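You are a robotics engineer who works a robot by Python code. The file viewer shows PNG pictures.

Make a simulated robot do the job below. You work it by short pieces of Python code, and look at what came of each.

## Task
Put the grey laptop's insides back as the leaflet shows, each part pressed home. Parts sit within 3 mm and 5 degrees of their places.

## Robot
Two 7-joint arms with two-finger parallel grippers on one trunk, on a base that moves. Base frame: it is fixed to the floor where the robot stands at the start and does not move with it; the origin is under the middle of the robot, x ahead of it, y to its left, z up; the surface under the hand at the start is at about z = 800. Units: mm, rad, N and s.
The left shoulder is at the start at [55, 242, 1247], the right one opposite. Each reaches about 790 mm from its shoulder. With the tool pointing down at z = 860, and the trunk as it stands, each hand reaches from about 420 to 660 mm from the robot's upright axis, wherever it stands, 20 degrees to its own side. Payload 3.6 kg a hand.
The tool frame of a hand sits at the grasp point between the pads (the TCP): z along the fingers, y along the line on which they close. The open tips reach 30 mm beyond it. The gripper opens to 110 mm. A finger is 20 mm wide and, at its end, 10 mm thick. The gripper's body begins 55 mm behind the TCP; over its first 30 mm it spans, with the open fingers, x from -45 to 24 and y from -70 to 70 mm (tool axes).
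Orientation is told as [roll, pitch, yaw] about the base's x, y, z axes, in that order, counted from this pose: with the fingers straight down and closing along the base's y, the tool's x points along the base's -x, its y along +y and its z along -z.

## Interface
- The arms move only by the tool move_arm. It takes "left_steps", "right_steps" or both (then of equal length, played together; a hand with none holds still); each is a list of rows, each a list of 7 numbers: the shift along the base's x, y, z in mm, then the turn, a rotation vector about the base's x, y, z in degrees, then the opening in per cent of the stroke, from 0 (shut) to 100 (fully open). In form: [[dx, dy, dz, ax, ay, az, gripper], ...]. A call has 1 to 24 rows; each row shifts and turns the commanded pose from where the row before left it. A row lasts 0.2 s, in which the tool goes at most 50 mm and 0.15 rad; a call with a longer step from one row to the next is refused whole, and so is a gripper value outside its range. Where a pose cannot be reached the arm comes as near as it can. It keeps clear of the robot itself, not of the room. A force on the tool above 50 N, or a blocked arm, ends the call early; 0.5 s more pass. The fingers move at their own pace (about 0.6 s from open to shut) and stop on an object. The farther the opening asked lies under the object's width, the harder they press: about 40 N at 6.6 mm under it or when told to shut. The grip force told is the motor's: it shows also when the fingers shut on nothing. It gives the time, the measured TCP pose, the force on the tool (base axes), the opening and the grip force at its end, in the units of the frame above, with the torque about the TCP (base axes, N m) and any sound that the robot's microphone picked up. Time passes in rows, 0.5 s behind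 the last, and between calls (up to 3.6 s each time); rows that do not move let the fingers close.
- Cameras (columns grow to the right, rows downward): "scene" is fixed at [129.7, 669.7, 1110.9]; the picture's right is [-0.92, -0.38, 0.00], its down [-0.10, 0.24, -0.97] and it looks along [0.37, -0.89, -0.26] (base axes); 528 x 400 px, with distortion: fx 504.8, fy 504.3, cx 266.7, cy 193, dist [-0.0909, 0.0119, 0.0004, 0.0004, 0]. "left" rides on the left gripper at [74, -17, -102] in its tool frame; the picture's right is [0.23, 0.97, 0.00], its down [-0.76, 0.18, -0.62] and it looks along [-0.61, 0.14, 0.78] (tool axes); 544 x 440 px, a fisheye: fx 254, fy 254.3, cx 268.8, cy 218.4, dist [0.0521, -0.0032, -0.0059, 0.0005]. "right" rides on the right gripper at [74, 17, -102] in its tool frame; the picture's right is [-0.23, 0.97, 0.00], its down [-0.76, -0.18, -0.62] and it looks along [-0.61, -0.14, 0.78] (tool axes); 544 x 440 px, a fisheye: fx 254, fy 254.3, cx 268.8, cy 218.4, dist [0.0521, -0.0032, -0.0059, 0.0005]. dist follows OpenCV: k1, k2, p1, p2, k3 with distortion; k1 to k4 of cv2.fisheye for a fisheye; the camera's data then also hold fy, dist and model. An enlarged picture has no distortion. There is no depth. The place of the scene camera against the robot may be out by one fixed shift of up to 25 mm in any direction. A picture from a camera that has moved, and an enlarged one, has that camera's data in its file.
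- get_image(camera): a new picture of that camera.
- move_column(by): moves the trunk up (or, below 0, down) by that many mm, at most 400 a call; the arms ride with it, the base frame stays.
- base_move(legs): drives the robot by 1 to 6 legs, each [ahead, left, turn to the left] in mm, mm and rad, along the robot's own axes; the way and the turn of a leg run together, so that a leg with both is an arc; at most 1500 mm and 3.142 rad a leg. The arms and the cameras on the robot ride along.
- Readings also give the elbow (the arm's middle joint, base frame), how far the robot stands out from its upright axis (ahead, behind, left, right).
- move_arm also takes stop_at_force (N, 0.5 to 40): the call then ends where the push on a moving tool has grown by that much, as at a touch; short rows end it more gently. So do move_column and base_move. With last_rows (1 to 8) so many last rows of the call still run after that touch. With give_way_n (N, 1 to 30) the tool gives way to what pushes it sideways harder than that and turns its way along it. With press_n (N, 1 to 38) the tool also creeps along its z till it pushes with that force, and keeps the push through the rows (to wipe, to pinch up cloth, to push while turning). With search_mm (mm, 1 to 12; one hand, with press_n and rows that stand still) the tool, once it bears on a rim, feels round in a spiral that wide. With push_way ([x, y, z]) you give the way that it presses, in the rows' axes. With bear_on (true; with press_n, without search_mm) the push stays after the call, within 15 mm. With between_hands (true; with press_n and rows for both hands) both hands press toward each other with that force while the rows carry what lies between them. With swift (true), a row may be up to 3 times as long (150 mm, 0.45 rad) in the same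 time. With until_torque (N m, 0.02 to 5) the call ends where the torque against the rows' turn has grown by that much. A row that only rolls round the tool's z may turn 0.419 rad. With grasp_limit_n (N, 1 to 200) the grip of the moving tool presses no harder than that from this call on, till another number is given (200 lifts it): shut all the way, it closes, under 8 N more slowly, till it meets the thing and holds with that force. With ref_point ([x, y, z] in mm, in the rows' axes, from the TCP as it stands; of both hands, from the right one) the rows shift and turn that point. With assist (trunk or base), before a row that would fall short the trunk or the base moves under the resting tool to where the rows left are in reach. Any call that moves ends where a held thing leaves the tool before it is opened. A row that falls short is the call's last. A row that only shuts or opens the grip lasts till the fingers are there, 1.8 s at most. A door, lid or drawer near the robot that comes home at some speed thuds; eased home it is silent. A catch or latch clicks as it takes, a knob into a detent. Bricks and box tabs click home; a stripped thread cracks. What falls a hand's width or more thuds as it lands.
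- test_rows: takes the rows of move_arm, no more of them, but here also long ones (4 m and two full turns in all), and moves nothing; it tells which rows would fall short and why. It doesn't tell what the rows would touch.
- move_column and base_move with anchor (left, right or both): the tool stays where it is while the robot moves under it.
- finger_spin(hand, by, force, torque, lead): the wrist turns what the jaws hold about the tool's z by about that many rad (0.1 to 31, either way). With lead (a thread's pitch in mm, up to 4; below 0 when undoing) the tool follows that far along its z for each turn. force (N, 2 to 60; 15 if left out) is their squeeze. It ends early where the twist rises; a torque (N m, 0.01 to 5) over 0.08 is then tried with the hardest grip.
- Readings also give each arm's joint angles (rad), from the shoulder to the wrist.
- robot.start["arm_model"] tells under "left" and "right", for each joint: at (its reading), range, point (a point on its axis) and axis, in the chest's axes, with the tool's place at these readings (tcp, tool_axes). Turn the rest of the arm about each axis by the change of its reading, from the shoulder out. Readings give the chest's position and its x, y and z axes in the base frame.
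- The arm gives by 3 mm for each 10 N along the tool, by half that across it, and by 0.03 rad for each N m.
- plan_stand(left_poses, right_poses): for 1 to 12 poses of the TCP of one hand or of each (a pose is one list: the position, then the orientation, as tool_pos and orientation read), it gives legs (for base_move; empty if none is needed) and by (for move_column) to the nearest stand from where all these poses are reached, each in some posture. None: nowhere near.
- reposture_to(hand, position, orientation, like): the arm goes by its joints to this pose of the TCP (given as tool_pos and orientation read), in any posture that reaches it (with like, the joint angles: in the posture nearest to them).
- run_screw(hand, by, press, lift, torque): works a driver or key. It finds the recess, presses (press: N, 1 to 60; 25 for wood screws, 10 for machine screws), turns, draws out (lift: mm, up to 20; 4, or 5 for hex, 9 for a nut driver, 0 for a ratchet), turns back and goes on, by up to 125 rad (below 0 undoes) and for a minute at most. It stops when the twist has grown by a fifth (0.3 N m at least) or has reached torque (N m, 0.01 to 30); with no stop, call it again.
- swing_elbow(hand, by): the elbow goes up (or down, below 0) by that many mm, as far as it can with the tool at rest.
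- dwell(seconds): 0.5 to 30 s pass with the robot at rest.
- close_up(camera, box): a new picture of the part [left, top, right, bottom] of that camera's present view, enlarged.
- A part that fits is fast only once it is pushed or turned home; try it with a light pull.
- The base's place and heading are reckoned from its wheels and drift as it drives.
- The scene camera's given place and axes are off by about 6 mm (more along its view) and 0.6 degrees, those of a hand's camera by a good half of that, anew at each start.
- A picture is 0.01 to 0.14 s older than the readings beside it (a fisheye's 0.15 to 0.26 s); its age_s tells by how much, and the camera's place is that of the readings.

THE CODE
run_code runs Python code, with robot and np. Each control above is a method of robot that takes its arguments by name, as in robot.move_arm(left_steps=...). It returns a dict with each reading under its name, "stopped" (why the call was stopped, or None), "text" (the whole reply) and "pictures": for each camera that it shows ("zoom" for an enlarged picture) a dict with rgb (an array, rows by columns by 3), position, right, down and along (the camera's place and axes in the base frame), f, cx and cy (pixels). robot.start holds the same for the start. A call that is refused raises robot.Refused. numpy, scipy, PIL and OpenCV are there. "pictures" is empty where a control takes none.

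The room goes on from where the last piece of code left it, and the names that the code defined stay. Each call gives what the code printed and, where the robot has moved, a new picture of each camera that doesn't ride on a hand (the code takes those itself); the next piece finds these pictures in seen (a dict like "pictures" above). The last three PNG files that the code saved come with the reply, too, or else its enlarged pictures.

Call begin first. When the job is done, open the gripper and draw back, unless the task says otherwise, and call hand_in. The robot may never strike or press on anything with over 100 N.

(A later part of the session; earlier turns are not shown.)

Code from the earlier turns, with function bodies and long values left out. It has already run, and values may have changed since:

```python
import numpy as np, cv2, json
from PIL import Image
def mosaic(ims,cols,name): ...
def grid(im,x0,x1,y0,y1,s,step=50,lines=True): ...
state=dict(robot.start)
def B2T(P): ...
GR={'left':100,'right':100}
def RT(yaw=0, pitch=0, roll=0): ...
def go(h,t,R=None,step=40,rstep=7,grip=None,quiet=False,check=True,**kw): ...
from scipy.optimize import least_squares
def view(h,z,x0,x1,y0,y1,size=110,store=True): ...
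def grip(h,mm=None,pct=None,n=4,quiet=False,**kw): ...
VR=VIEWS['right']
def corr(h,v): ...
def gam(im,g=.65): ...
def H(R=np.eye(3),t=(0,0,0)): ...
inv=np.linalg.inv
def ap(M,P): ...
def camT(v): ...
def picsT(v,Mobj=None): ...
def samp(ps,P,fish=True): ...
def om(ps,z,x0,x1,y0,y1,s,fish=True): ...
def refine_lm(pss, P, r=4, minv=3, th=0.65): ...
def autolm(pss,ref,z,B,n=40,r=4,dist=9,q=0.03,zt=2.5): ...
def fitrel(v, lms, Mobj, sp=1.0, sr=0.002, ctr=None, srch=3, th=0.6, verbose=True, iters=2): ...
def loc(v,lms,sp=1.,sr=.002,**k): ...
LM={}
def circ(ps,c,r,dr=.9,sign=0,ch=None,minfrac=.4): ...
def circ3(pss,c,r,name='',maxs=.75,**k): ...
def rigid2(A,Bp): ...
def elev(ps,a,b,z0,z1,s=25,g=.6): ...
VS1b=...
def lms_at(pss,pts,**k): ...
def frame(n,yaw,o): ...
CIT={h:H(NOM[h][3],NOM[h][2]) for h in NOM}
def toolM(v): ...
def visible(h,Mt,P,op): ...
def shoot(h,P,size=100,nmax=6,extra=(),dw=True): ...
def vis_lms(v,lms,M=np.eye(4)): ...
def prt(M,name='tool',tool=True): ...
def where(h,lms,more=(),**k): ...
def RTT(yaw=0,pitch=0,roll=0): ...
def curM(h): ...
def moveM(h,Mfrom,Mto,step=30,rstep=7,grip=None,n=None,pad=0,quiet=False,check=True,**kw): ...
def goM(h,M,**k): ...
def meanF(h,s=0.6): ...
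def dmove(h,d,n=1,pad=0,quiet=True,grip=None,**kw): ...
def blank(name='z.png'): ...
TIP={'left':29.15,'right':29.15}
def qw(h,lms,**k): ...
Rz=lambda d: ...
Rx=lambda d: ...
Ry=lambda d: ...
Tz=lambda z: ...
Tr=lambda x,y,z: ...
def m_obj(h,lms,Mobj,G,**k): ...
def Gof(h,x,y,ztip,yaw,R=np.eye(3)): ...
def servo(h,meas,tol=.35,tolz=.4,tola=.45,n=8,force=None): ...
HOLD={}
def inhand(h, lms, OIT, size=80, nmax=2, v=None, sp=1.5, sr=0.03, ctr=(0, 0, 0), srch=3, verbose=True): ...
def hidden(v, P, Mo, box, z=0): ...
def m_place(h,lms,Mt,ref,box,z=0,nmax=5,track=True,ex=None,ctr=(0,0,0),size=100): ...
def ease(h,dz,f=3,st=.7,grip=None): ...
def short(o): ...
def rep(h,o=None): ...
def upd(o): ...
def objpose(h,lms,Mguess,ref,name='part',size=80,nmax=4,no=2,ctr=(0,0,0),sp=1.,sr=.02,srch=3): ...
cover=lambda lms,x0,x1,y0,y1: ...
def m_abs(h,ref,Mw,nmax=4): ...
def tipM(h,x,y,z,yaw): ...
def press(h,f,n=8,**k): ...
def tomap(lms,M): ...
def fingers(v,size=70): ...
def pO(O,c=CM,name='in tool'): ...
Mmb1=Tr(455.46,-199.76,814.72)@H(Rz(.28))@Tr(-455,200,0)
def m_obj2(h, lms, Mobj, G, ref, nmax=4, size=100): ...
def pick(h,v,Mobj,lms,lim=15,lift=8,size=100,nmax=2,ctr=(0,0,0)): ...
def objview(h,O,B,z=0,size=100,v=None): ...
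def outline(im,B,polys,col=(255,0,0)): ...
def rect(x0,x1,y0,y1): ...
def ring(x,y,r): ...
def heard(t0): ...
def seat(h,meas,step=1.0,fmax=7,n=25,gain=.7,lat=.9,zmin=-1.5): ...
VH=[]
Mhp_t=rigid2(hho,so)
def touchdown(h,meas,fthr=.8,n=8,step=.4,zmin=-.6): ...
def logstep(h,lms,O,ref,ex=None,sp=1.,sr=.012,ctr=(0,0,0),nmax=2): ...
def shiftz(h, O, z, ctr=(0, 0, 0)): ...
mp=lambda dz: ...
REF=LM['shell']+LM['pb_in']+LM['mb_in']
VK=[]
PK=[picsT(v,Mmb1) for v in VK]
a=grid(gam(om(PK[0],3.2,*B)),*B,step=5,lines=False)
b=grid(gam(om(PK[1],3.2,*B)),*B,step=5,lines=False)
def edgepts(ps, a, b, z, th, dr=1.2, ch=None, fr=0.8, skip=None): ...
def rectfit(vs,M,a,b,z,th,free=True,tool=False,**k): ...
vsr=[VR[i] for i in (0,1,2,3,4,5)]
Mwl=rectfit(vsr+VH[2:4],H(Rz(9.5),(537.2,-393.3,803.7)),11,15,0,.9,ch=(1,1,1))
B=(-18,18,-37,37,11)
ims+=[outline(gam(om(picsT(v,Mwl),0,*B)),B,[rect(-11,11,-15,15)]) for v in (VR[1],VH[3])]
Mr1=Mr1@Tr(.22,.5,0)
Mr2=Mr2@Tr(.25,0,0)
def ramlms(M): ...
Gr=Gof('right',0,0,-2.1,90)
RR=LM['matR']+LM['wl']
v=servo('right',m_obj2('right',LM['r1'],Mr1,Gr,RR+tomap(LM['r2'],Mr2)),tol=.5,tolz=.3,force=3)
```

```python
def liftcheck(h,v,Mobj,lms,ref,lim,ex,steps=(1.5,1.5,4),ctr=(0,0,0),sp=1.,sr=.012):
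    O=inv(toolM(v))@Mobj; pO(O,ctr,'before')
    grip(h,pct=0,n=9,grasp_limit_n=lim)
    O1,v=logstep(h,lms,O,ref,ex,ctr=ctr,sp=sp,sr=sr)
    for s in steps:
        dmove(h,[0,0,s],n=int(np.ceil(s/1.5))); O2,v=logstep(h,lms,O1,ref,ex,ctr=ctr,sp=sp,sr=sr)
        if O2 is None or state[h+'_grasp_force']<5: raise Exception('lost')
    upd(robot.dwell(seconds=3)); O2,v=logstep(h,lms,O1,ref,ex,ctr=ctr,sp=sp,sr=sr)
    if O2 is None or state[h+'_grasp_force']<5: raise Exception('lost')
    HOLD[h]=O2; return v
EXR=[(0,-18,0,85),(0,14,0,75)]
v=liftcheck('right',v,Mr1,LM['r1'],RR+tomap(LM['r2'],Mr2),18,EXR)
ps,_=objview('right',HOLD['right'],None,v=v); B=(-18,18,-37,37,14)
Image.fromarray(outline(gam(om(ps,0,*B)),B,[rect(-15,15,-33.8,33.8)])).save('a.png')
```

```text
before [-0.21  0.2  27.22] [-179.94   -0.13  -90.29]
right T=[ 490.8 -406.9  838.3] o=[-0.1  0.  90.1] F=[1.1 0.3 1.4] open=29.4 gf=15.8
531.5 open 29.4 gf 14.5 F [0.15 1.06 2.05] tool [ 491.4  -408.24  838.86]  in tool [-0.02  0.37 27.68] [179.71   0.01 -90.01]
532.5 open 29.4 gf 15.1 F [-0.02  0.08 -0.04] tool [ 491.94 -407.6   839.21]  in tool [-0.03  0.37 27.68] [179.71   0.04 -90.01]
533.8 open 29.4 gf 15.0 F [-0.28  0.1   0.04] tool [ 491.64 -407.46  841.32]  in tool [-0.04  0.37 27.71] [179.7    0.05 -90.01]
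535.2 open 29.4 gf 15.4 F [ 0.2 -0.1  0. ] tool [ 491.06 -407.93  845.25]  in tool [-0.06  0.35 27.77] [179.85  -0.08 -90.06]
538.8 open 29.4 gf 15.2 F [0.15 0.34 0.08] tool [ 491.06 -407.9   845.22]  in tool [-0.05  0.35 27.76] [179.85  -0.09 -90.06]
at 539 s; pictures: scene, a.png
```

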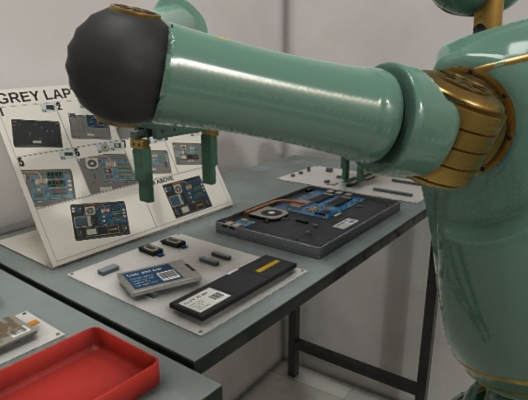

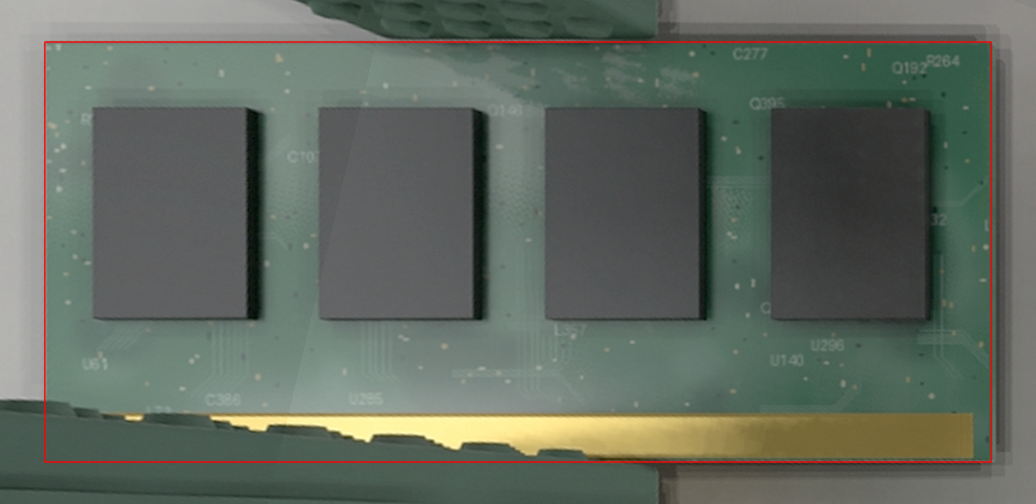

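```python
Mr_t={'far':Mmb1@Tr(475,-223.6,2.2),'near':Mmb1@Tr(431,-223.6,2.2)}
tilt=lambda M,a,up:M@Tr(-15,0,up)@H(Ry(a))@Tr(15,0,0)
T1=tilt(Mr_t['far'],3,2.5)
dmove('right',[0,0,25],n=4)
goM('right',Tz(22)@T1@inv(HOLD['right']),step=15)
RB=(-15,15,-34,34); Ofix=HOLD['right'].copy()
mp=lambda dz:m_place('right',LM['r1'],Tz(dz)@T1,REF,RB,ex=EXR,track=False,nmax=3)
v=servo('right',mp(5),tol=.35,tolz=.7,tola=.3)
O3,_=inhand('right',LM['r1'],Ofix,v=v,sp=1,sr=.012,verbose=False); pO(O3,(0,0,0)); print(len(v['last'][0])); HOLD['right']=O3
v=seat('right',mp(0),step=.8,fmax=1.2,lat=.5,zmin=-.8)
pO(inv(Mr_t['far'])@v['obj'],(0,0,0),'rel seat')
mosaic([gam(v['ps'][i]['rgb']) for i in (0,1,2)],3,'a.png')
```

```text
right T=[ 476.4 -222.   868.1] o=[ 3.  -0.5 90.3] F=[0.1 0.  0.9] open=29.4 gf=15.2
  err [ -0.36   0.42 -17.21] [-0.24 -0.19  0.12] F [-0.2  0.1 -0.1]
  err [-0.15  0.97  0.76] [ 0.2  -0.01  0.08] F [ 0.4 -0.2  0. ]
  err [0.6  0.72 0.37] [0.18 0.06 0.11] F [ 0.3  0.  -0.1]
  err [-0.22 -0.04  0.67] [-0.15 -0.37  0.1 ] F [ 0.2 -0.  -0. ]
  err [-0.69 -0.32  0.22] [ 0.23 -0.1  -0.4 ] F [-0.   0.1 -0.2]
  err [ 0.22  0.35 -0.36] [-0.08  0.24  0.11] F [-0.1  0.   0. ]
  err [ 0.11 -0.56 -0.07] [ 0.23 -0.2   0.09] F [ 0.1 -0.5 -0.2]
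  err [ 0.53  0.28 -0.45] [-0.02  0.18  0.12] F [-0.3  0.1  0. ]
  err [-0.01  0.14  0.17] [-0.09  0.2   0.09] F [-0.4  0.2 -0.4]
  in tool [-0.08  0.38 27.71] [179.89  -0.01 -90.06]
25
  d [ 0.05  0.17 -4.89] [-0.13  0.29  0.11] F [ 0.2 -0.1 -0.1] gf 16.0
  d [ 0.04  0.19 -4.91] [-0.13  0.29  0.11] F [-0.1  0.2 -0.1] gf 15.0
  d [ 0.15 -0.1  -3.64] [-0.1   0.24  0.11] F [0.2 0.  0. ] gf 15.5
  d [ 0.34 -0.36 -2.38] [-0.1   0.27  0.11] F [ 0.4  0.2 -0.3] gf 14.8
  d [-0.21 -0.39 -1.83] [-0.13  0.31  0.12] F [-0.1 -0.  -0.3] gf 15.1
  d [-0.32  0.54 -0.74] [-0.25 -0.52  0.08] F [-0.3 -0.  -0.2] gf 15.2
  d [ 0.11 -0.36 -0.17] [-0.1   0.23  0.11] F [0.1 0.1 0. ] gf 15.7
  d [ 0.08 -0.35 -0.19] [-0.11  0.22  0.1 ] F [ 0.1  0.4 -0.1] gf 15.1
  d [ 0.27  0.13 -0.03] [-0.13  0.19  0.12] F [0.3 0.4 1.3] gf 15.2
  rel seat [-0.19 -0.06  1.74] [ 0.13  2.81 -0.11]
at 561 s; pictures: scene, a.png
```

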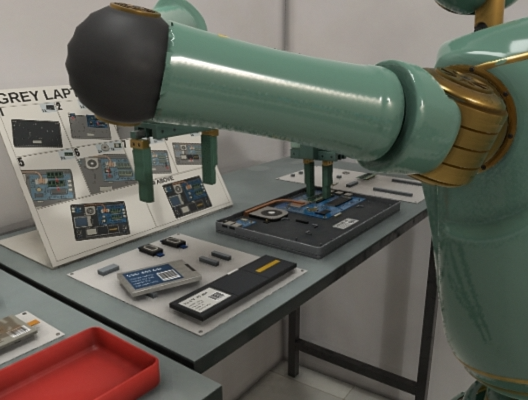

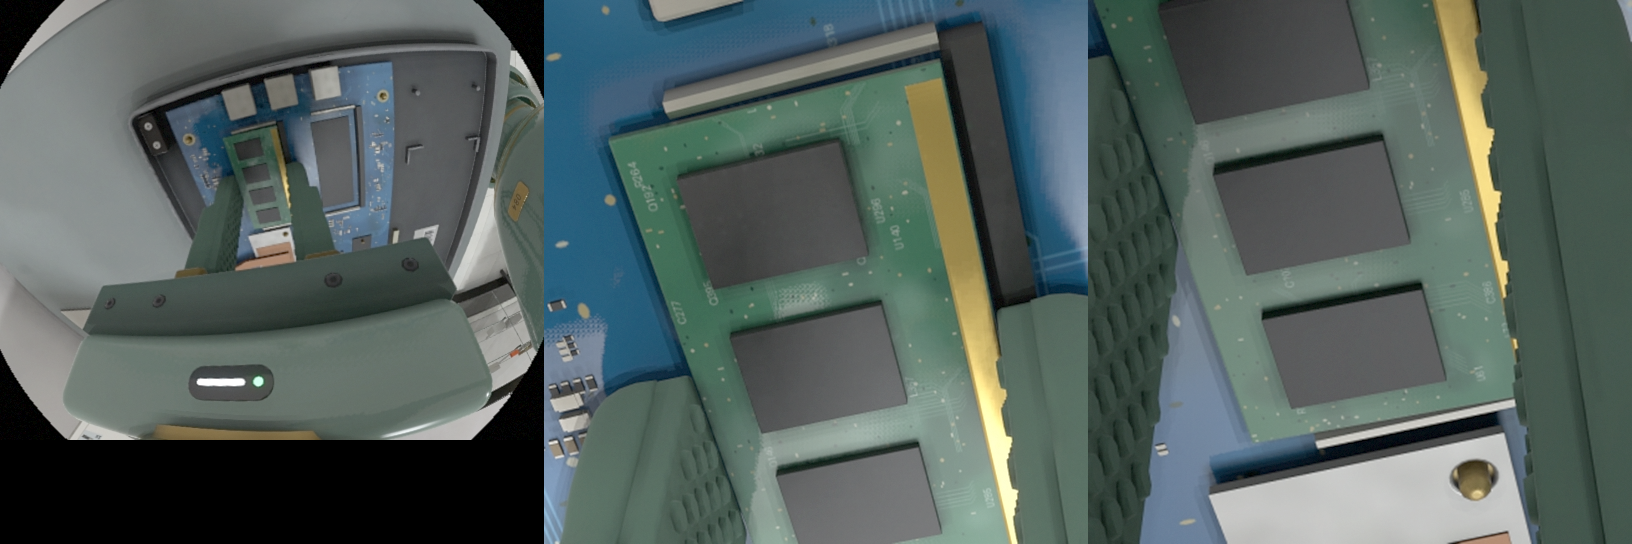

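```python
grip('right',34,n=3)
dmove('right',[0,0,12],n=4,quiet=False)
M_,v=objpose('right',LM['r1'],Mr_t['far'],REF,size=85,nmax=3,sr=.02); pO(inv(Mr_t['far'])@M_,(0,0,0),'rel seat')
mosaic([gam(v['ps'][i]['rgb']) for i in (0,1,2)],3,'a.png')
```

```text
right T=[ 476.7 -222.   846.2] o=[ 2.9 -0.2 90.6] F=[-1.4 -0.4  1.8] open=34.3 gf=0.5
right T=[ 476.1 -221.6  857.5] o=[ 2.9 -0.1 90.6] F=[ 0.4  0.8 -1.7] open=34.2 gf=0.1
  fit n=24/25 med=0.05 dx= [ 0.23  0.84 -0.09] drot(deg) [-0.04 -0.03  0.1 ]
  fit n=26/26 med=0.04 dx= [-0.03  0.13 -0.07] drot(deg) [-0.06  0.14  0.3 ]
  part [ 475.55 -223.14  816.85] [-0.06  0.14  0.58]
  rel seat [-0.03  0.13 -0.07] [-0.06  0.14  0.3 ]
at 563 s; pictures: scene, a.png
```

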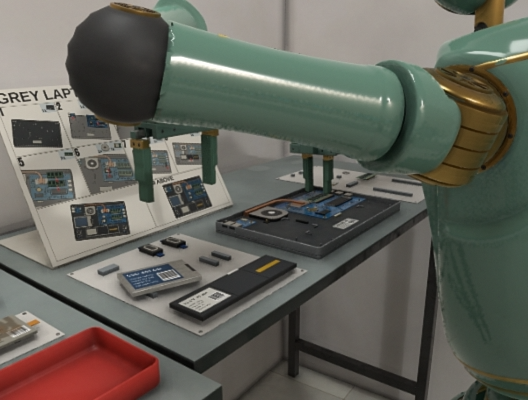

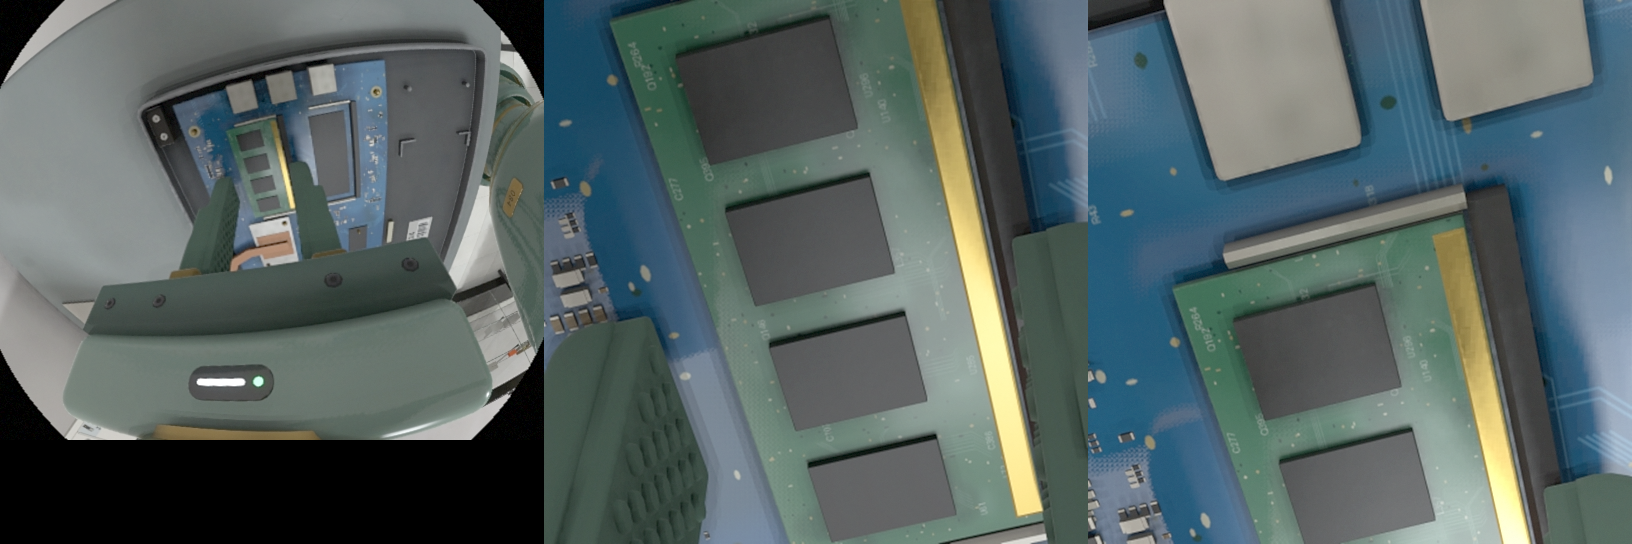

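```python
def presshome(h,x,y,z,yaw,ref,f=(5,10),lift=25):
    t0=state['time_s']
    if GR[h]!=0: grip(h,pct=0,n=6,quiet=True,grasp_limit_n=200)
    v=servo(h,m_abs(h,ref,tipM(h,x,y,z+3.5,yaw),nmax=3),tol=.8,tolz=1)
    ease(h,7,2.5,st=.8)
    for ff in f:
        press(h,ff,n=8); print('  F',np.round(meanF(h),1))
    v=qw(h,ref,nmax=3); print('  tip z',round(toolM(v)[2,3]-TIP[h],2),'heard',heard(t0))
    dmove(h,[0,0,8],n=3); dmove(h,[0,0,lift],n=2)
    return heard(t0)
p=ap(Mr_t['far'],(2,0,1.2)); presshome('right',*p,90,REF)
grip('right',38,quiet=True)
M_,v=objpose('right',LM['r1'],Mr_t['far'],REF,size=85,nmax=3,sr=.02); pO(inv(Mr_t['far'])@M_,(0,0,0),'rel seat'); blank()
```

```text
err [-0.24  0.51 -7.14] [-0.25 -2.93 -0.45] F [0.1 0.  0.3]
  err [-0.81 -0.22  0.57] [ 0.06 -0.17  0.05] F [ 0.   0.4 -0.2]
  err [ 0.31 -0.39  0.14] [-0.25  0.23  0.06] F [-0.3 -0.2 -0.1]
   ##  heard : snap
right T=[ 476.  -221.2  847.7] o=[-0.1 -0.1 90. ] F=[-2.5 -1.2  2.2] open=0.1 gf=29.9 STOP:stopped in row 7 (right hand): the force on the tool changed by as much as was asked; the commanded pose now l
right T=[ 476.1 -221.2  847.6] o=[-0.1 -0.1 90. ] F=[-1.8 -0.2  5. ] open=0.1 gf=29.7
  F [-1.7 -0.9  4.2]
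right T=[ 476.2 -221.1  847.5] o=[-0.2 -0.1 90. ] F=[-1.4 -2.  10.7] open=0.1 gf=29.5
  F [-2.  -1.6 10.8]
  tip z 818.02 heard ['snap']
  fit n=35/37 med=0.05 dx= [-0.86  1.92  0.9 ] drot(deg) [-0.04  0.03  0.17]
  fit n=28/28 med=0.04 dx= [-0.07  0.1   0.15] drot(deg) [0.07 0.32 0.34]
  part [ 475.51 -223.16  817.07] [0.07 0.32 0.62]
  rel seat [-0.07  0.1   0.15] [0.07 0.32 0.34]
at 578 s; pictures: scene, z.png
```

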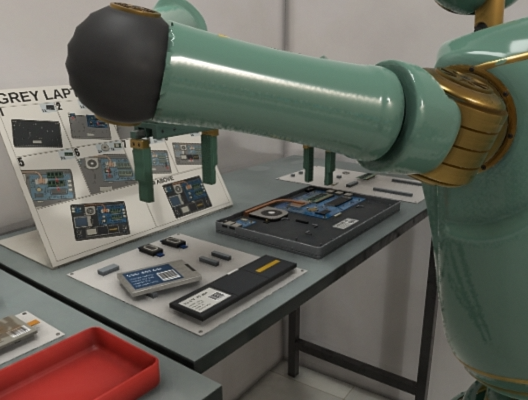

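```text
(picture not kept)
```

```python
LM['r1_in']=tomap(LM['r1'],M_); REF=LM['shell']+LM['pb_in']+LM['mb_in']+LM['r1_in']
goM('right',Tz(50)@Mr2@Gr,grip=38/1.1); print(B2T(state['right_elbow']))
v=servo('right',m_obj2('right',LM['r2'],Mr2,Tz(6)@Gr,RR),tol=.6,tolz=.7)
v=servo('right',m_obj2('right',LM['r2'],Mr2,Tz(-.3)@Gr,RR),tol=.5,tolz=.3,force=3); print(B2T(state['right_elbow']))
v=liftcheck('right',v,Mr2,LM['r2'],RR,18,EXR)
ps,_=objview('right',HOLD['right'],None,v=v); B=(-18,18,-37,37,14)
Image.fromarray(outline(gam(om(ps,0,*B)),B,[rect(-15,15,-33.8,33.8)])).save('a.png')
```

```text
right T=[ 495.5 -491.3  885.9] o=[ 0.1 -0.1 91.8] F=[ 0.   0.3 -0.4] open=37.9 gf=0.1
[ 234.09723684 -603.86171737 1031.5       ]
  err [ -3.02  -0.91 -43.23] [-0.07 -0.18 -0.03] F [0.1 0.3 0.4]
  err [ 2.77  1.86 -0.01] [ 0.31  0.07 -0.07] F [-0.3  0.1 -0.4]
  err [-0.21  0.   -0.31] [ 0.3   0.13 -0.04] F [ 0.1 -0.1 -0.2]
  err [-0.13  0.05 -6.59] [ 0.31  0.13 -0.03] F [-0.1 -0.3  0.4]
  err [-0.88 -0.29 -0.15] [-0.14 -0.25 -0.02] F [-0.1  0.  -0.2]
  err [-0.63  0.3  -0.62] [-0.14 -0.23 -0.02] F [ 0.1  0.2 -0.1]
  err [ 0.53 -0.67 -0.27] [ 0.03  0.16 -0.07] F [ 0.3 -0.1 -0.2]
  err [ 0.68 -0.06  0.37] [ 0.02  0.16 -0.08] F [-0.1  0.   0.1]
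  err [ 0.68 -0.05  0.34] [ 0.02  0.16 -0.08] F [-0.2 -0.1  0.2]
  err [-0.92 -0.57 -0.19] [-0.03  0.2  -0.07] F [ 0.4 -0.2  0.2]
  err [ 0.13 -0.45  1.02] [ 0.02  0.2  -0.05] F [-0.   0.3  0. ]
  err [ 0.04  0.22 -0.54] [ 0.2  -0.08  0.33] F [ 0.1 -0.5 -0.2]
[ 227.80193743 -602.72189051 1014.4       ]
  before [-0.31 -0.08 27.39] [-179.8     0.09  -90.33]
right T=[ 494.9 -492.6  838.6] o=[ 0.2  0.2 91.3] F=[-0.5  0.1  1.8] open=29.1 gf=15.7
597.0 open 29.1 gf 15.1 F [0.15 0.16 1.9 ] tool [ 494.92 -494.55  838.27]  in tool [ 0.13  0.31 27.31] [179.96   0.16 -90.08]
598.1 open 29.1 gf 15.8 F [-0.31  0.01  0.19] tool [ 495.48 -494.58  839.66]  in tool [ 0.16  0.35 27.21] [-179.92    0.12  -90.13]
599.3 open 29.1 gf 15.1 F [-0.07  0.11  0.09] tool [ 495.52 -494.4   841.14]  in tool [ 0.12  0.33 27.29] [179.95   0.18 -90.08]
601.0 open 29.1 gf 15.5 F [-0.06  0.07 -0.44] tool [ 494.87 -495.17  844.46]  in tool [ 0.16  0.36 27.15] [-179.95    0.25  -90.09]
604.6 open 29.1 gf 16.2 F [ 0.08  0.31 -0.04] tool [ 494.85 -495.17  844.42]  in tool [ 0.16  0.36 27.15] [-179.96    0.24  -90.09]
at 605 s; pictures: scene, a.png
```

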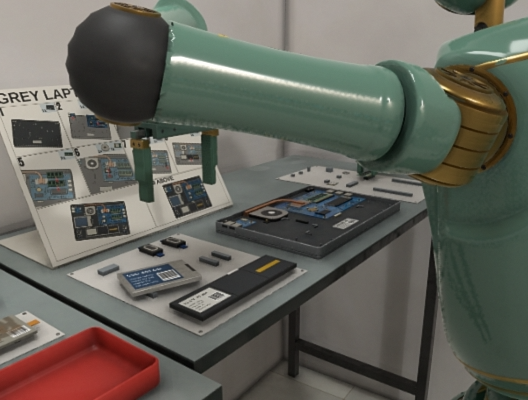

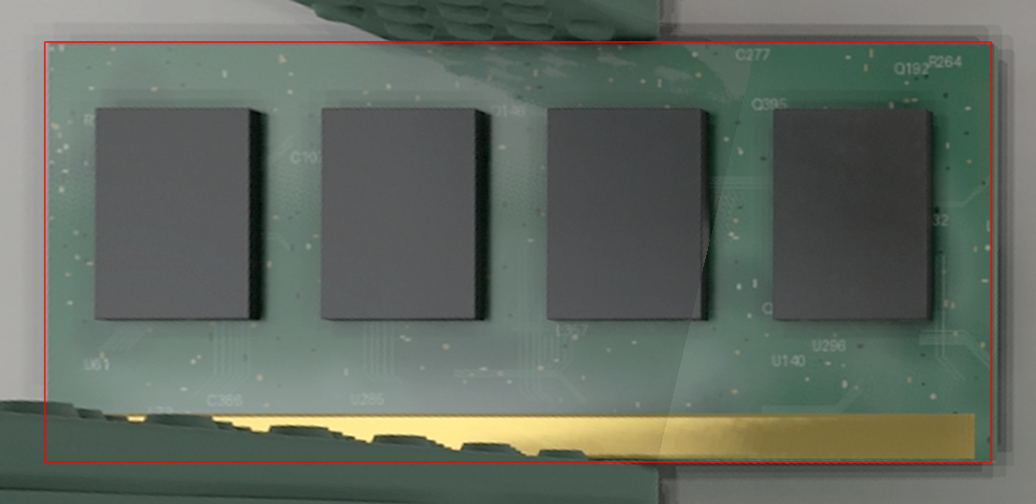

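```python
T1=Mr_t['near']@Tr(0.1,0.15,3.1)
dmove('right',[0,0,25],n=4)
goM('right',Tz(20)@T1@inv(HOLD['right']),step=15)
Ofix=HOLD['right'].copy()
mp=lambda dz:m_place('right',LM['r2'],Tz(dz)@T1,REF,RB,ex=EXR,track=False,nmax=3)
v=servo('right',mp(4),tol=.5,tolz=.8,tola=.35)
O3,_=inhand('right',LM['r2'],Ofix,v=v,sp=1,sr=.012,verbose=False); pO(O3,(0,0,0)); print(len(v['last'][0])); HOLD['right']=O3
v=seat('right',mp(0),step=.7,fmax=.9,lat=.45,zmin=-.8)
pO(inv(Mr_t['near'])@v['obj'],(0,0,0),'rel seat')
mosaic([gam(v['ps'][i]['rgb']) for i in (0,1,2)],3,'a.png')
```

```text
right T=[ 433.4 -222.5  868. ] o=[-0.1 -0.1 90.3] F=[-0.4  0.2  0.2] open=29.1 gf=15.6
  err [ -2.29   1.29 -17.06] [-0.26  0.16  0.13] F [0.2 0.1 0.1]
  err [ 1.41 -1.28  1.01] [-0.27  0.24  0.14] F [-0.6 -0.2 -0. ]
  err [-0.62  0.15 -0.41] [ 0.15 -0.25  0.15] F [-0.1 -0.2 -0.5]
  err [ 0.45  0.5  -0.25] [ 0.14 -0.24  0.14] F [ 0.1  0.1 -0. ]
  err [ 0.07 -0.19  0.13] [-0.16  0.16 -0.34] F [ 0.1 -0.2 -0.2]
  in tool [ 0.14  0.33 27.22] [179.85   0.3  -90.05]
40
  d [ 0.05 -0.25 -3.82] [ 0.02  0.23 -0.29] F [ 0.1 -0.  -0.3] gf 16.0
  d [-0.55 -0.31 -3.25] [ 0.03  0.17 -0.31] F [-0.1 -0.1 -0.1] gf 16.0
  d [-0.33  0.29 -3.73] [ 0.03  0.17 -0.3 ] F [ 0.2  0.1 -0.2] gf 15.9
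  d [ 0.03  0.1  -3.11] [0.03 0.15 0.2 ] F [ 0.2  0.1 -0.1] gf 15.9
  d [-0.55  0.08 -2.56] [-0.02  0.16  0.21] F [ 0.3  0.2 -0.4] gf 15.5
  d [ 0.31 -0.16 -1.99] [0.01 0.12 0.19] F [-0.6  0.1  0.1] gf 16.1
  d [ 0.55  0.45 -1.39] [-0.    0.11  0.2 ] F [-0.2  0.5  0.2] gf 16.1
  d [ 0.53  0.38 -1.39] [-0.    0.13  0.19] F [ 0.1  0.  -0.3] gf 16.0
  d [-0.36  0.32 -1.51] [0.02 0.18 0.2 ] F [ 0.1 -0.3 -0.1] gf 16.2
  d [-0.31 -0.58 -0.87] [0.   0.17 0.2 ] F [0.1 0.2 0.1] gf 15.7
  d [-0.33 -0.5  -0.93] [0.   0.17 0.21] F [-0.2 -0.  -0.1] gf 15.6
  d [-0.    0.42 -1.56] [-0.05  0.17  0.22] F [0.1 0.1 0.1] gf 15.7
  d [ 0.03  0.35 -1.52] [-0.05  0.16  0.21] F [-0.1 -0.2 -0.1] gf 15.4
  d [ 0.55 -0.74 -0.62] [0.02 0.13 0.19] F [-0.3 -0.   0. ] gf 15.8
  d [ 0.21  0.7  -0.08] [-0.02  0.14  0.2 ] F [0.2 0.1 0.4] gf 15.4
  d [-0.14  0.64  0.18] [-0.02  0.14  0.2 ] F [-0.5 -0.5  0.9] gf 16.2
  rel seat [ 0.3  -0.48  2.92] [ 0.02 -0.14 -0.2 ]
at 630 s; pictures: scene, a.png
```

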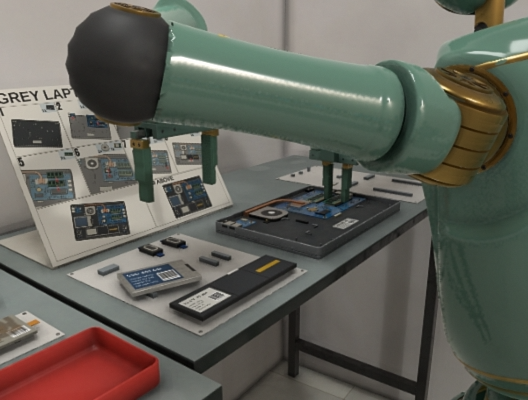

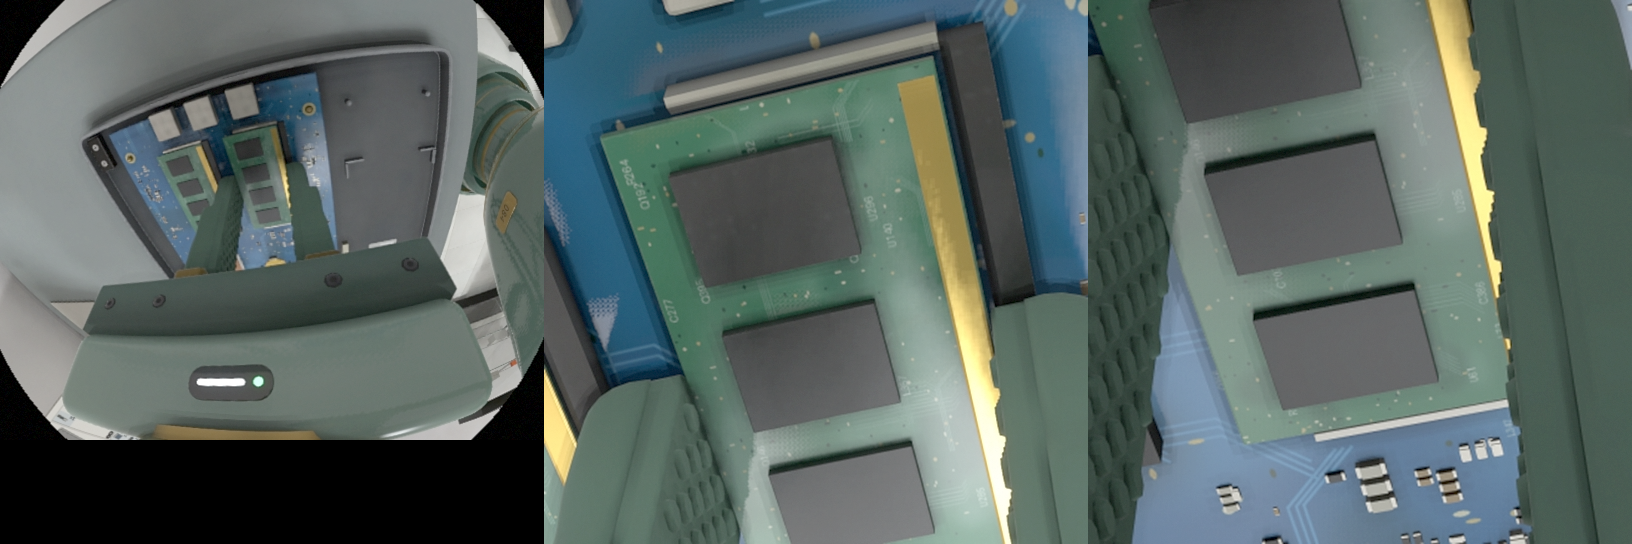

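```python
v=servo('right',mp(0.3),tol=.3,tolz=.55,tola=.35,n=12)
pO(inv(Mr_t['near'])@v['obj'],(0,0,0),'rel seat')
d=ap(inv(T1)@v['obj'],(0,0,0)); assert abs(d[1])<.35 and abs(d[0])<.5
grip('right',33.5,n=3)
dmove('right',[0,0,12],n=4,quiet=False)
M_,v=objpose('right',LM['r2'],Mr_t['near'],REF,size=85,nmax=3,sr=.02); pO(inv(Mr_t['near'])@M_,(0,0,0),'rel seat')
mosaic([gam(v['ps'][i]['rgb']) for i in (0,1,2)],3,'a.png')
```

```text
err [-0.13  0.64  0.48] [-0.01  0.14  0.21] F [-0.7 -0.3  0.8]
  err [-0.13 -0.63 -0.26] [-0.03  0.13  0.19] F [ 0.2  0.  -0.4]
  err [-0.08 -0.56 -0.24] [-0.09  0.16  0.19] F [ 0.   0.1 -0.5]
  err [0.09 0.09 0.33] [-0.1   0.05 -0.3 ] F [ 0.1 -0.2 -0.1]
  rel seat [0.04 0.1  3.07] [ 0.1  -0.05  0.3 ]
right T=[ 430.3 -222.5  848.5] o=[ 0.5  0.1 90.7] F=[-1.   0.5  0.1] open=34.9 gf=0.2
right T=[ 430.7 -222.9  859.1] o=[ 0.6  0.1 90.7] F=[-0.6  0.6 -0.6] open=33.4 gf=0.2
  fit n=47/49 med=0.06 dx= [-0.8   1.69  0.81] drot(deg) [-0.02  0.01  0.22]
  fit n=29/32 med=0.05 dx= [0.1  0.07 0.26] drot(deg) [-0.26 -0.    0.32]
  part [ 431.67 -223.4   817.18] [-0.26 -0.    0.6 ]
  rel seat [0.1  0.07 0.26] [-0.26 -0.    0.32]
at 636 s; pictures: scene, a.png
```

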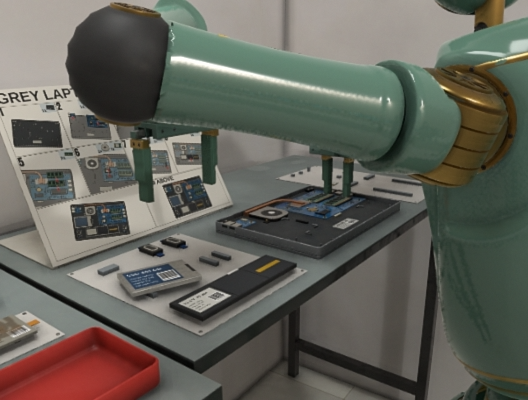

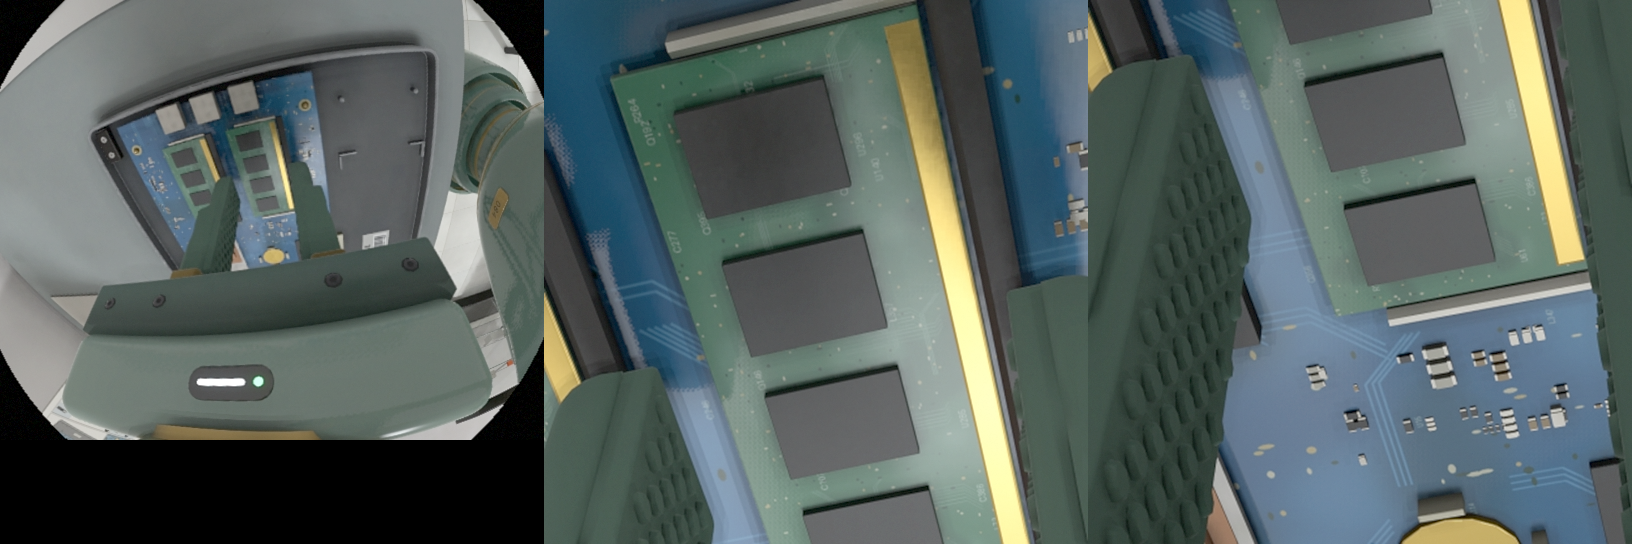

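```python
p=ap(Mr_t['near'],(2,0,1.2)); presshome('right',*p,90,REF)
grip('right',38,quiet=True)
M_,v=objpose('right',LM['r2'],Mr_t['near'],REF,size=85,nmax=3,sr=.02); pO(inv(Mr_t['near'])@M_,(0,0,0),'rel seat')
LM['r2_in']=tomap(LM['r2'],M_); REF=LM['shell']+LM['pb_in']+LM['mb_in']+LM['r1_in']+LM['r2_in']
go('right',[500,-160,900],RT(0),quiet=True); v=view('right',816,395,465,-170,-112,size=70,store=False); corr('right',v); loc(v,vis_lms(v,REF)); VK.append(v); print(camT(v)[:3,3])
pk=picsT(v,Mmb1)
B=(398,458,-163,-118,16); a=grid(gam(om(pk,3.2,*B)),*B,step=5,lines=False); b=grid(gam(om(pk,1.2,*B)),*B,step=5,lines=False)
mosaic([a,b],2,'a.png')
cc=circ3([picsT(v) for v in VH+vsr],(568,-517.5,805.8),10,'coin',dr=.8,maxs=.5)
Mc0=H(Rz(0),cc); B=(-13,13,-13,13,16)
mosaic([outline(gam(om(picsT(v,Mc0),0,*B)),B,[ring(0,0,10)]) for v in (VH[0],VH[3],VR[1])]+[elev(picsT(VS1b),(561,-505),(575,-530),800,810,s=14)],4,'b.png')
```

```text
err [ 1.93 -0.21 -8.78] [ 0.1  -0.69 -0.59] F [ 0.2 -0.1  0. ]
  err [-0.23  0.19  0.1 ] [-0.19 -0.3  -0.08] F [-0.2  0.1  0.1]
   ##  heard : snap
right T=[ 433.6 -221.5  847.6] o=[ 0.3 -0.2 90.2] F=[0.7 1.3 2.4] open=0.0 gf=28.3 STOP:stopped in row 7 (right hand): the force on the tool changed by as much as was asked; the commanded pose now l
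right T=[ 433.5 -221.6  847.5] o=[ 0.2 -0.2 90.2] F=[-0.4 -0.2  7.6] open=0.0 gf=27.9
  F [-1.  -0.5  6.6]
right T=[ 433.5 -221.6  847.4] o=[ 0.1 -0.1 90.3] F=[-1.6 -0.3 11.1] open=0.0 gf=28.1
  F [-1.3 -0.7 11.5]
  tip z 817.94 heard ['snap']
  fit n=46/48 med=0.06 dx= [-0.32 -0.51  0.02] drot(deg) [-0.11  0.09  0.19]
  fit n=28/32 med=0.04 dx= [-0.09  0.11  0.37] drot(deg) [-0.26 -0.    0.33]
  part [ 431.48 -223.37  817.29] [-0.26 -0.    0.61]
  rel seat [-0.09  0.11  0.37] [-0.26 -0.    0.33]
  cam in tool [  73.04   16.46 -101.27] [-0.6065 -0.1399  0.7826] 5
  fit n=28/28 med=0.04 dx= [-0.48  1.23 -0.83] drot(deg) [0.01 0.05 0.27]
[ 425.38865827 -139.78469643 1003.4822788 ]
coin [ 568.46 -516.92  805.63] dia 19.97 n=4 e=0.03
at 653 s; pictures: scene, a.png, b.png
```

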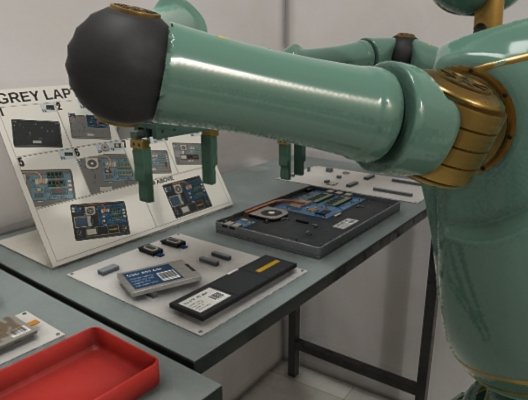

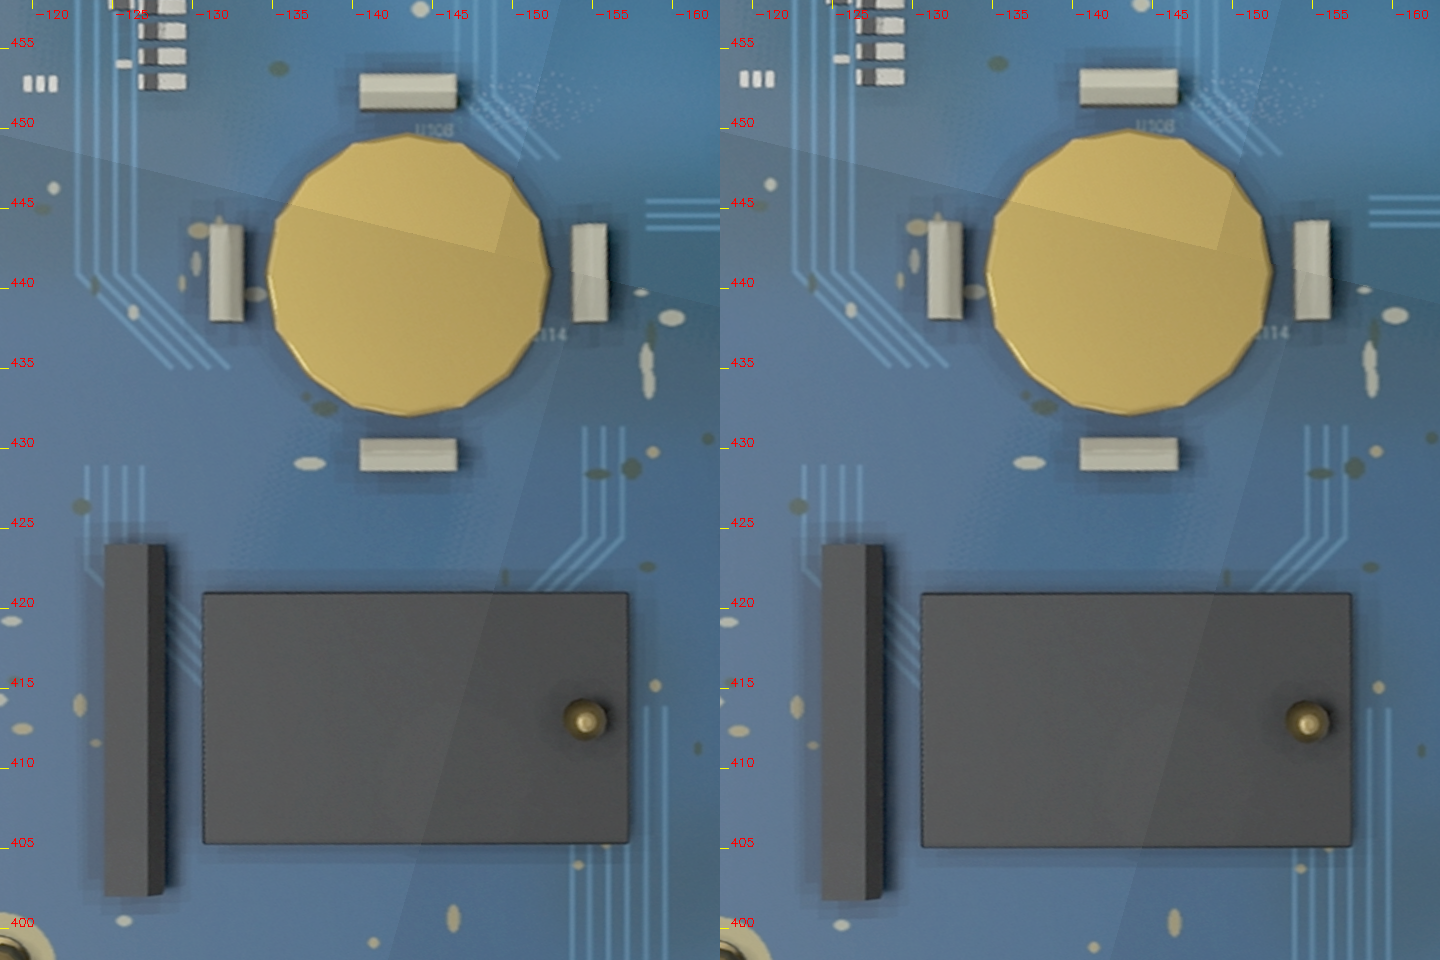

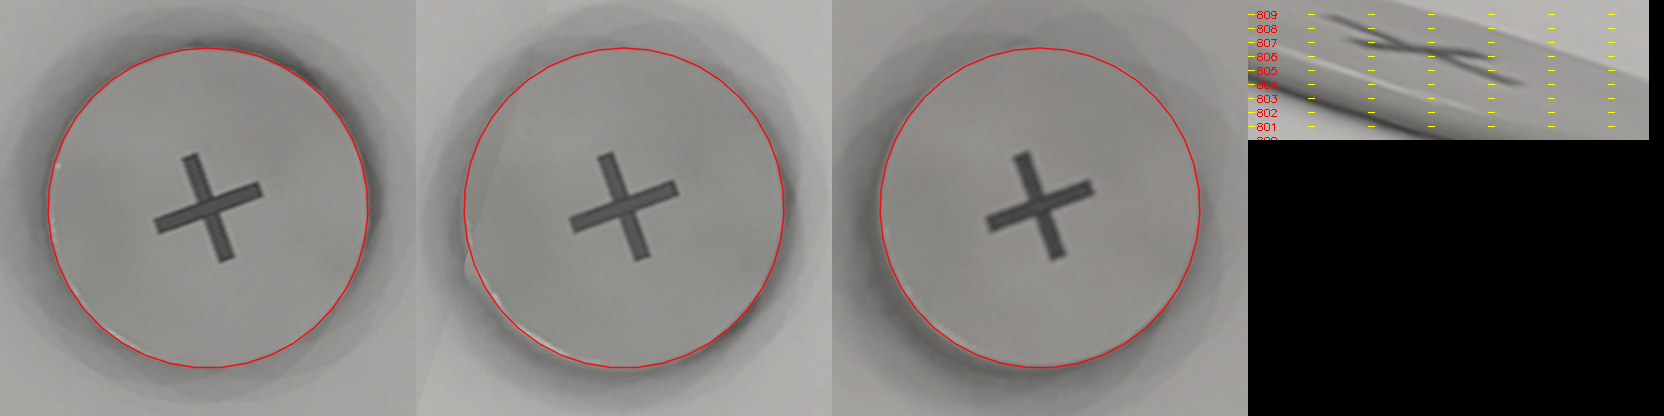

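```python
Mc=H(Rz(19.5),(cc[0],cc[1],805.7)); PC=[picsT(v,Mc) for v in VH+vsr]
l=refine_lm(PC,(0,0,0),5); print(l['P'],l['n']); LM['coin']=[l]+[o for o in (refine_lm(PC,p,2) for p in((3,0,0),(-3,0,0),(0,3,0),(0,-3,0))) if o]; print([np.round(o['P'],2) for o in LM['coin']])
RR=[l for l in LM['matR'] if abs(l['P'][0]-568)>5]+LM['wl']
blocks=lms_at([picsT(v) for v in VH+vsr],[(556,-458,809.6,6.5),(556,-396,809.6,8)])
RR+=blocks
Gc=Gof('right',0,0,-2.5,45)
go('right',[520,-350,900],RT(45),grip=28/1.1,quiet=True)
goM('right',Tz(35)@Mc@Gc); print(B2T(state['right_elbow']))
v=servo('right',m_obj2('right',LM['coin'],Mc,Tz(7)@Gc,RR),tol=.6,tolz=.7); print(len(v['last'][0]),np.round(v['last'][1],2))
mosaic([gam(v['ps'][0]['rgb'])]+fingers(v),3,'a.png')
```

```text
[0.0999547  0.11381376 0.13018784] 11
[array([0.1 , 0.11, 0.13]), array([3.04, 0.09, 0.09]), array([-2.85,  0.13,  0.16]), array([0.09, 3.1 , 0.14]), array([ 0.1 , -2.87,  0.12])]
(556, -458, 809.6) None
(556, -396, 809.6) None
right T=[ 567.7 -517.9  868.2] o=[ 0.3  0.  64.7] F=[-0.3 -1.  -0.1] open=28.1 gf=0.1
[ 283.45088908 -574.06243866 1033.6       ]
  err [ -0.11   2.82 -28.79] [-0.04 -0.24  0.02] F [ 0.1 -0.1  0. ]
  WEAK localisation
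  err [-0.23 -1.31  2.22] [-0.05 -0.28 -0.09] F [-0.6 -0.3 -0.1]
  err [-0.72 -0.   -0.09] [ 0.04 -0.21  0.03] F [ 0.  -0.3 -0.2]
  WEAK localisation
  err [ 0.62  0.12 -0.05] [ 0.06  0.2  -0.04] F [-0.  -0.1 -0.1]
  err [-0.04  0.16 -0.45] [ 0.05  0.21 -0.05] F [-0.1  0.1 -0.2]
5 [0.24 0.29 0.22 0.3  0.04]
at 662 s; pictures: scene, a.png
```

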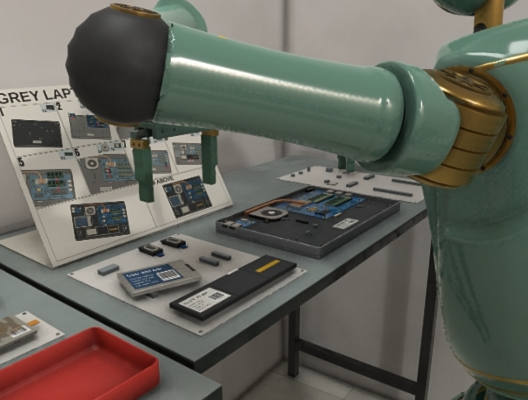

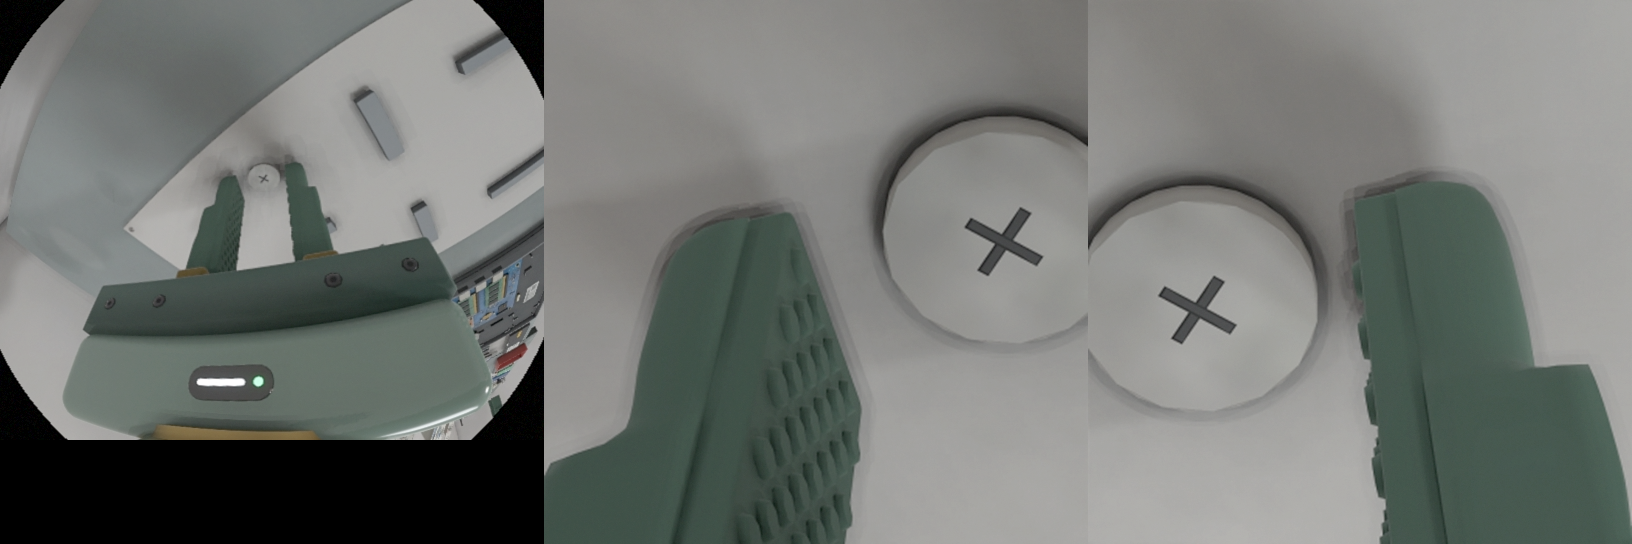

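```python
mc=m_obj2('right',LM['coin'],Mc,Tz(-.6)@Gc,RR)
v=servo('right',m_obj2('right',LM['coin'],Mc,Tz(1.2)@Gc,RR),tol=.7,tolz=.8,force=3)
v=touchdown('right',mc,fthr=.7,n=12,step=.5,zmin=-1.2)
mosaic([gam(v['ps'][0]['rgb'])]+fingers(v),3,'a.png')
```

```text
err [-0.04  0.16 -6.18] [ 0.06  0.2  -0.04] F [-0.1 -0.3 -0.1]
  err [ 0.28  0.51 -0.43] [ 0.07  0.13 -0.08] F [-0.1  0.1 -0.1]
  WEAK localisation
  td [ 0.28  0.58 -2.24] [-0.08 -0.13 -0.1 ]
  WEAK localisation
  td [ 0.27  0.54 -2.26] [0.1  0.05 0.11]
  td [-0.24  0.07 -1.25] [-0.27  0.04  0.02]
  td [ 0.6  -0.01 -0.38] [-0.29 -0.23 -0.18]
  WEAK localisation
  td [ 0.59 -0.06 -0.4 ] [-0.32  0.03 -0.23]
  td [-0.3   0.75 -0.29] [-0.79  0.16  1.21]
at 675 s; pictures: scene, a.png
```

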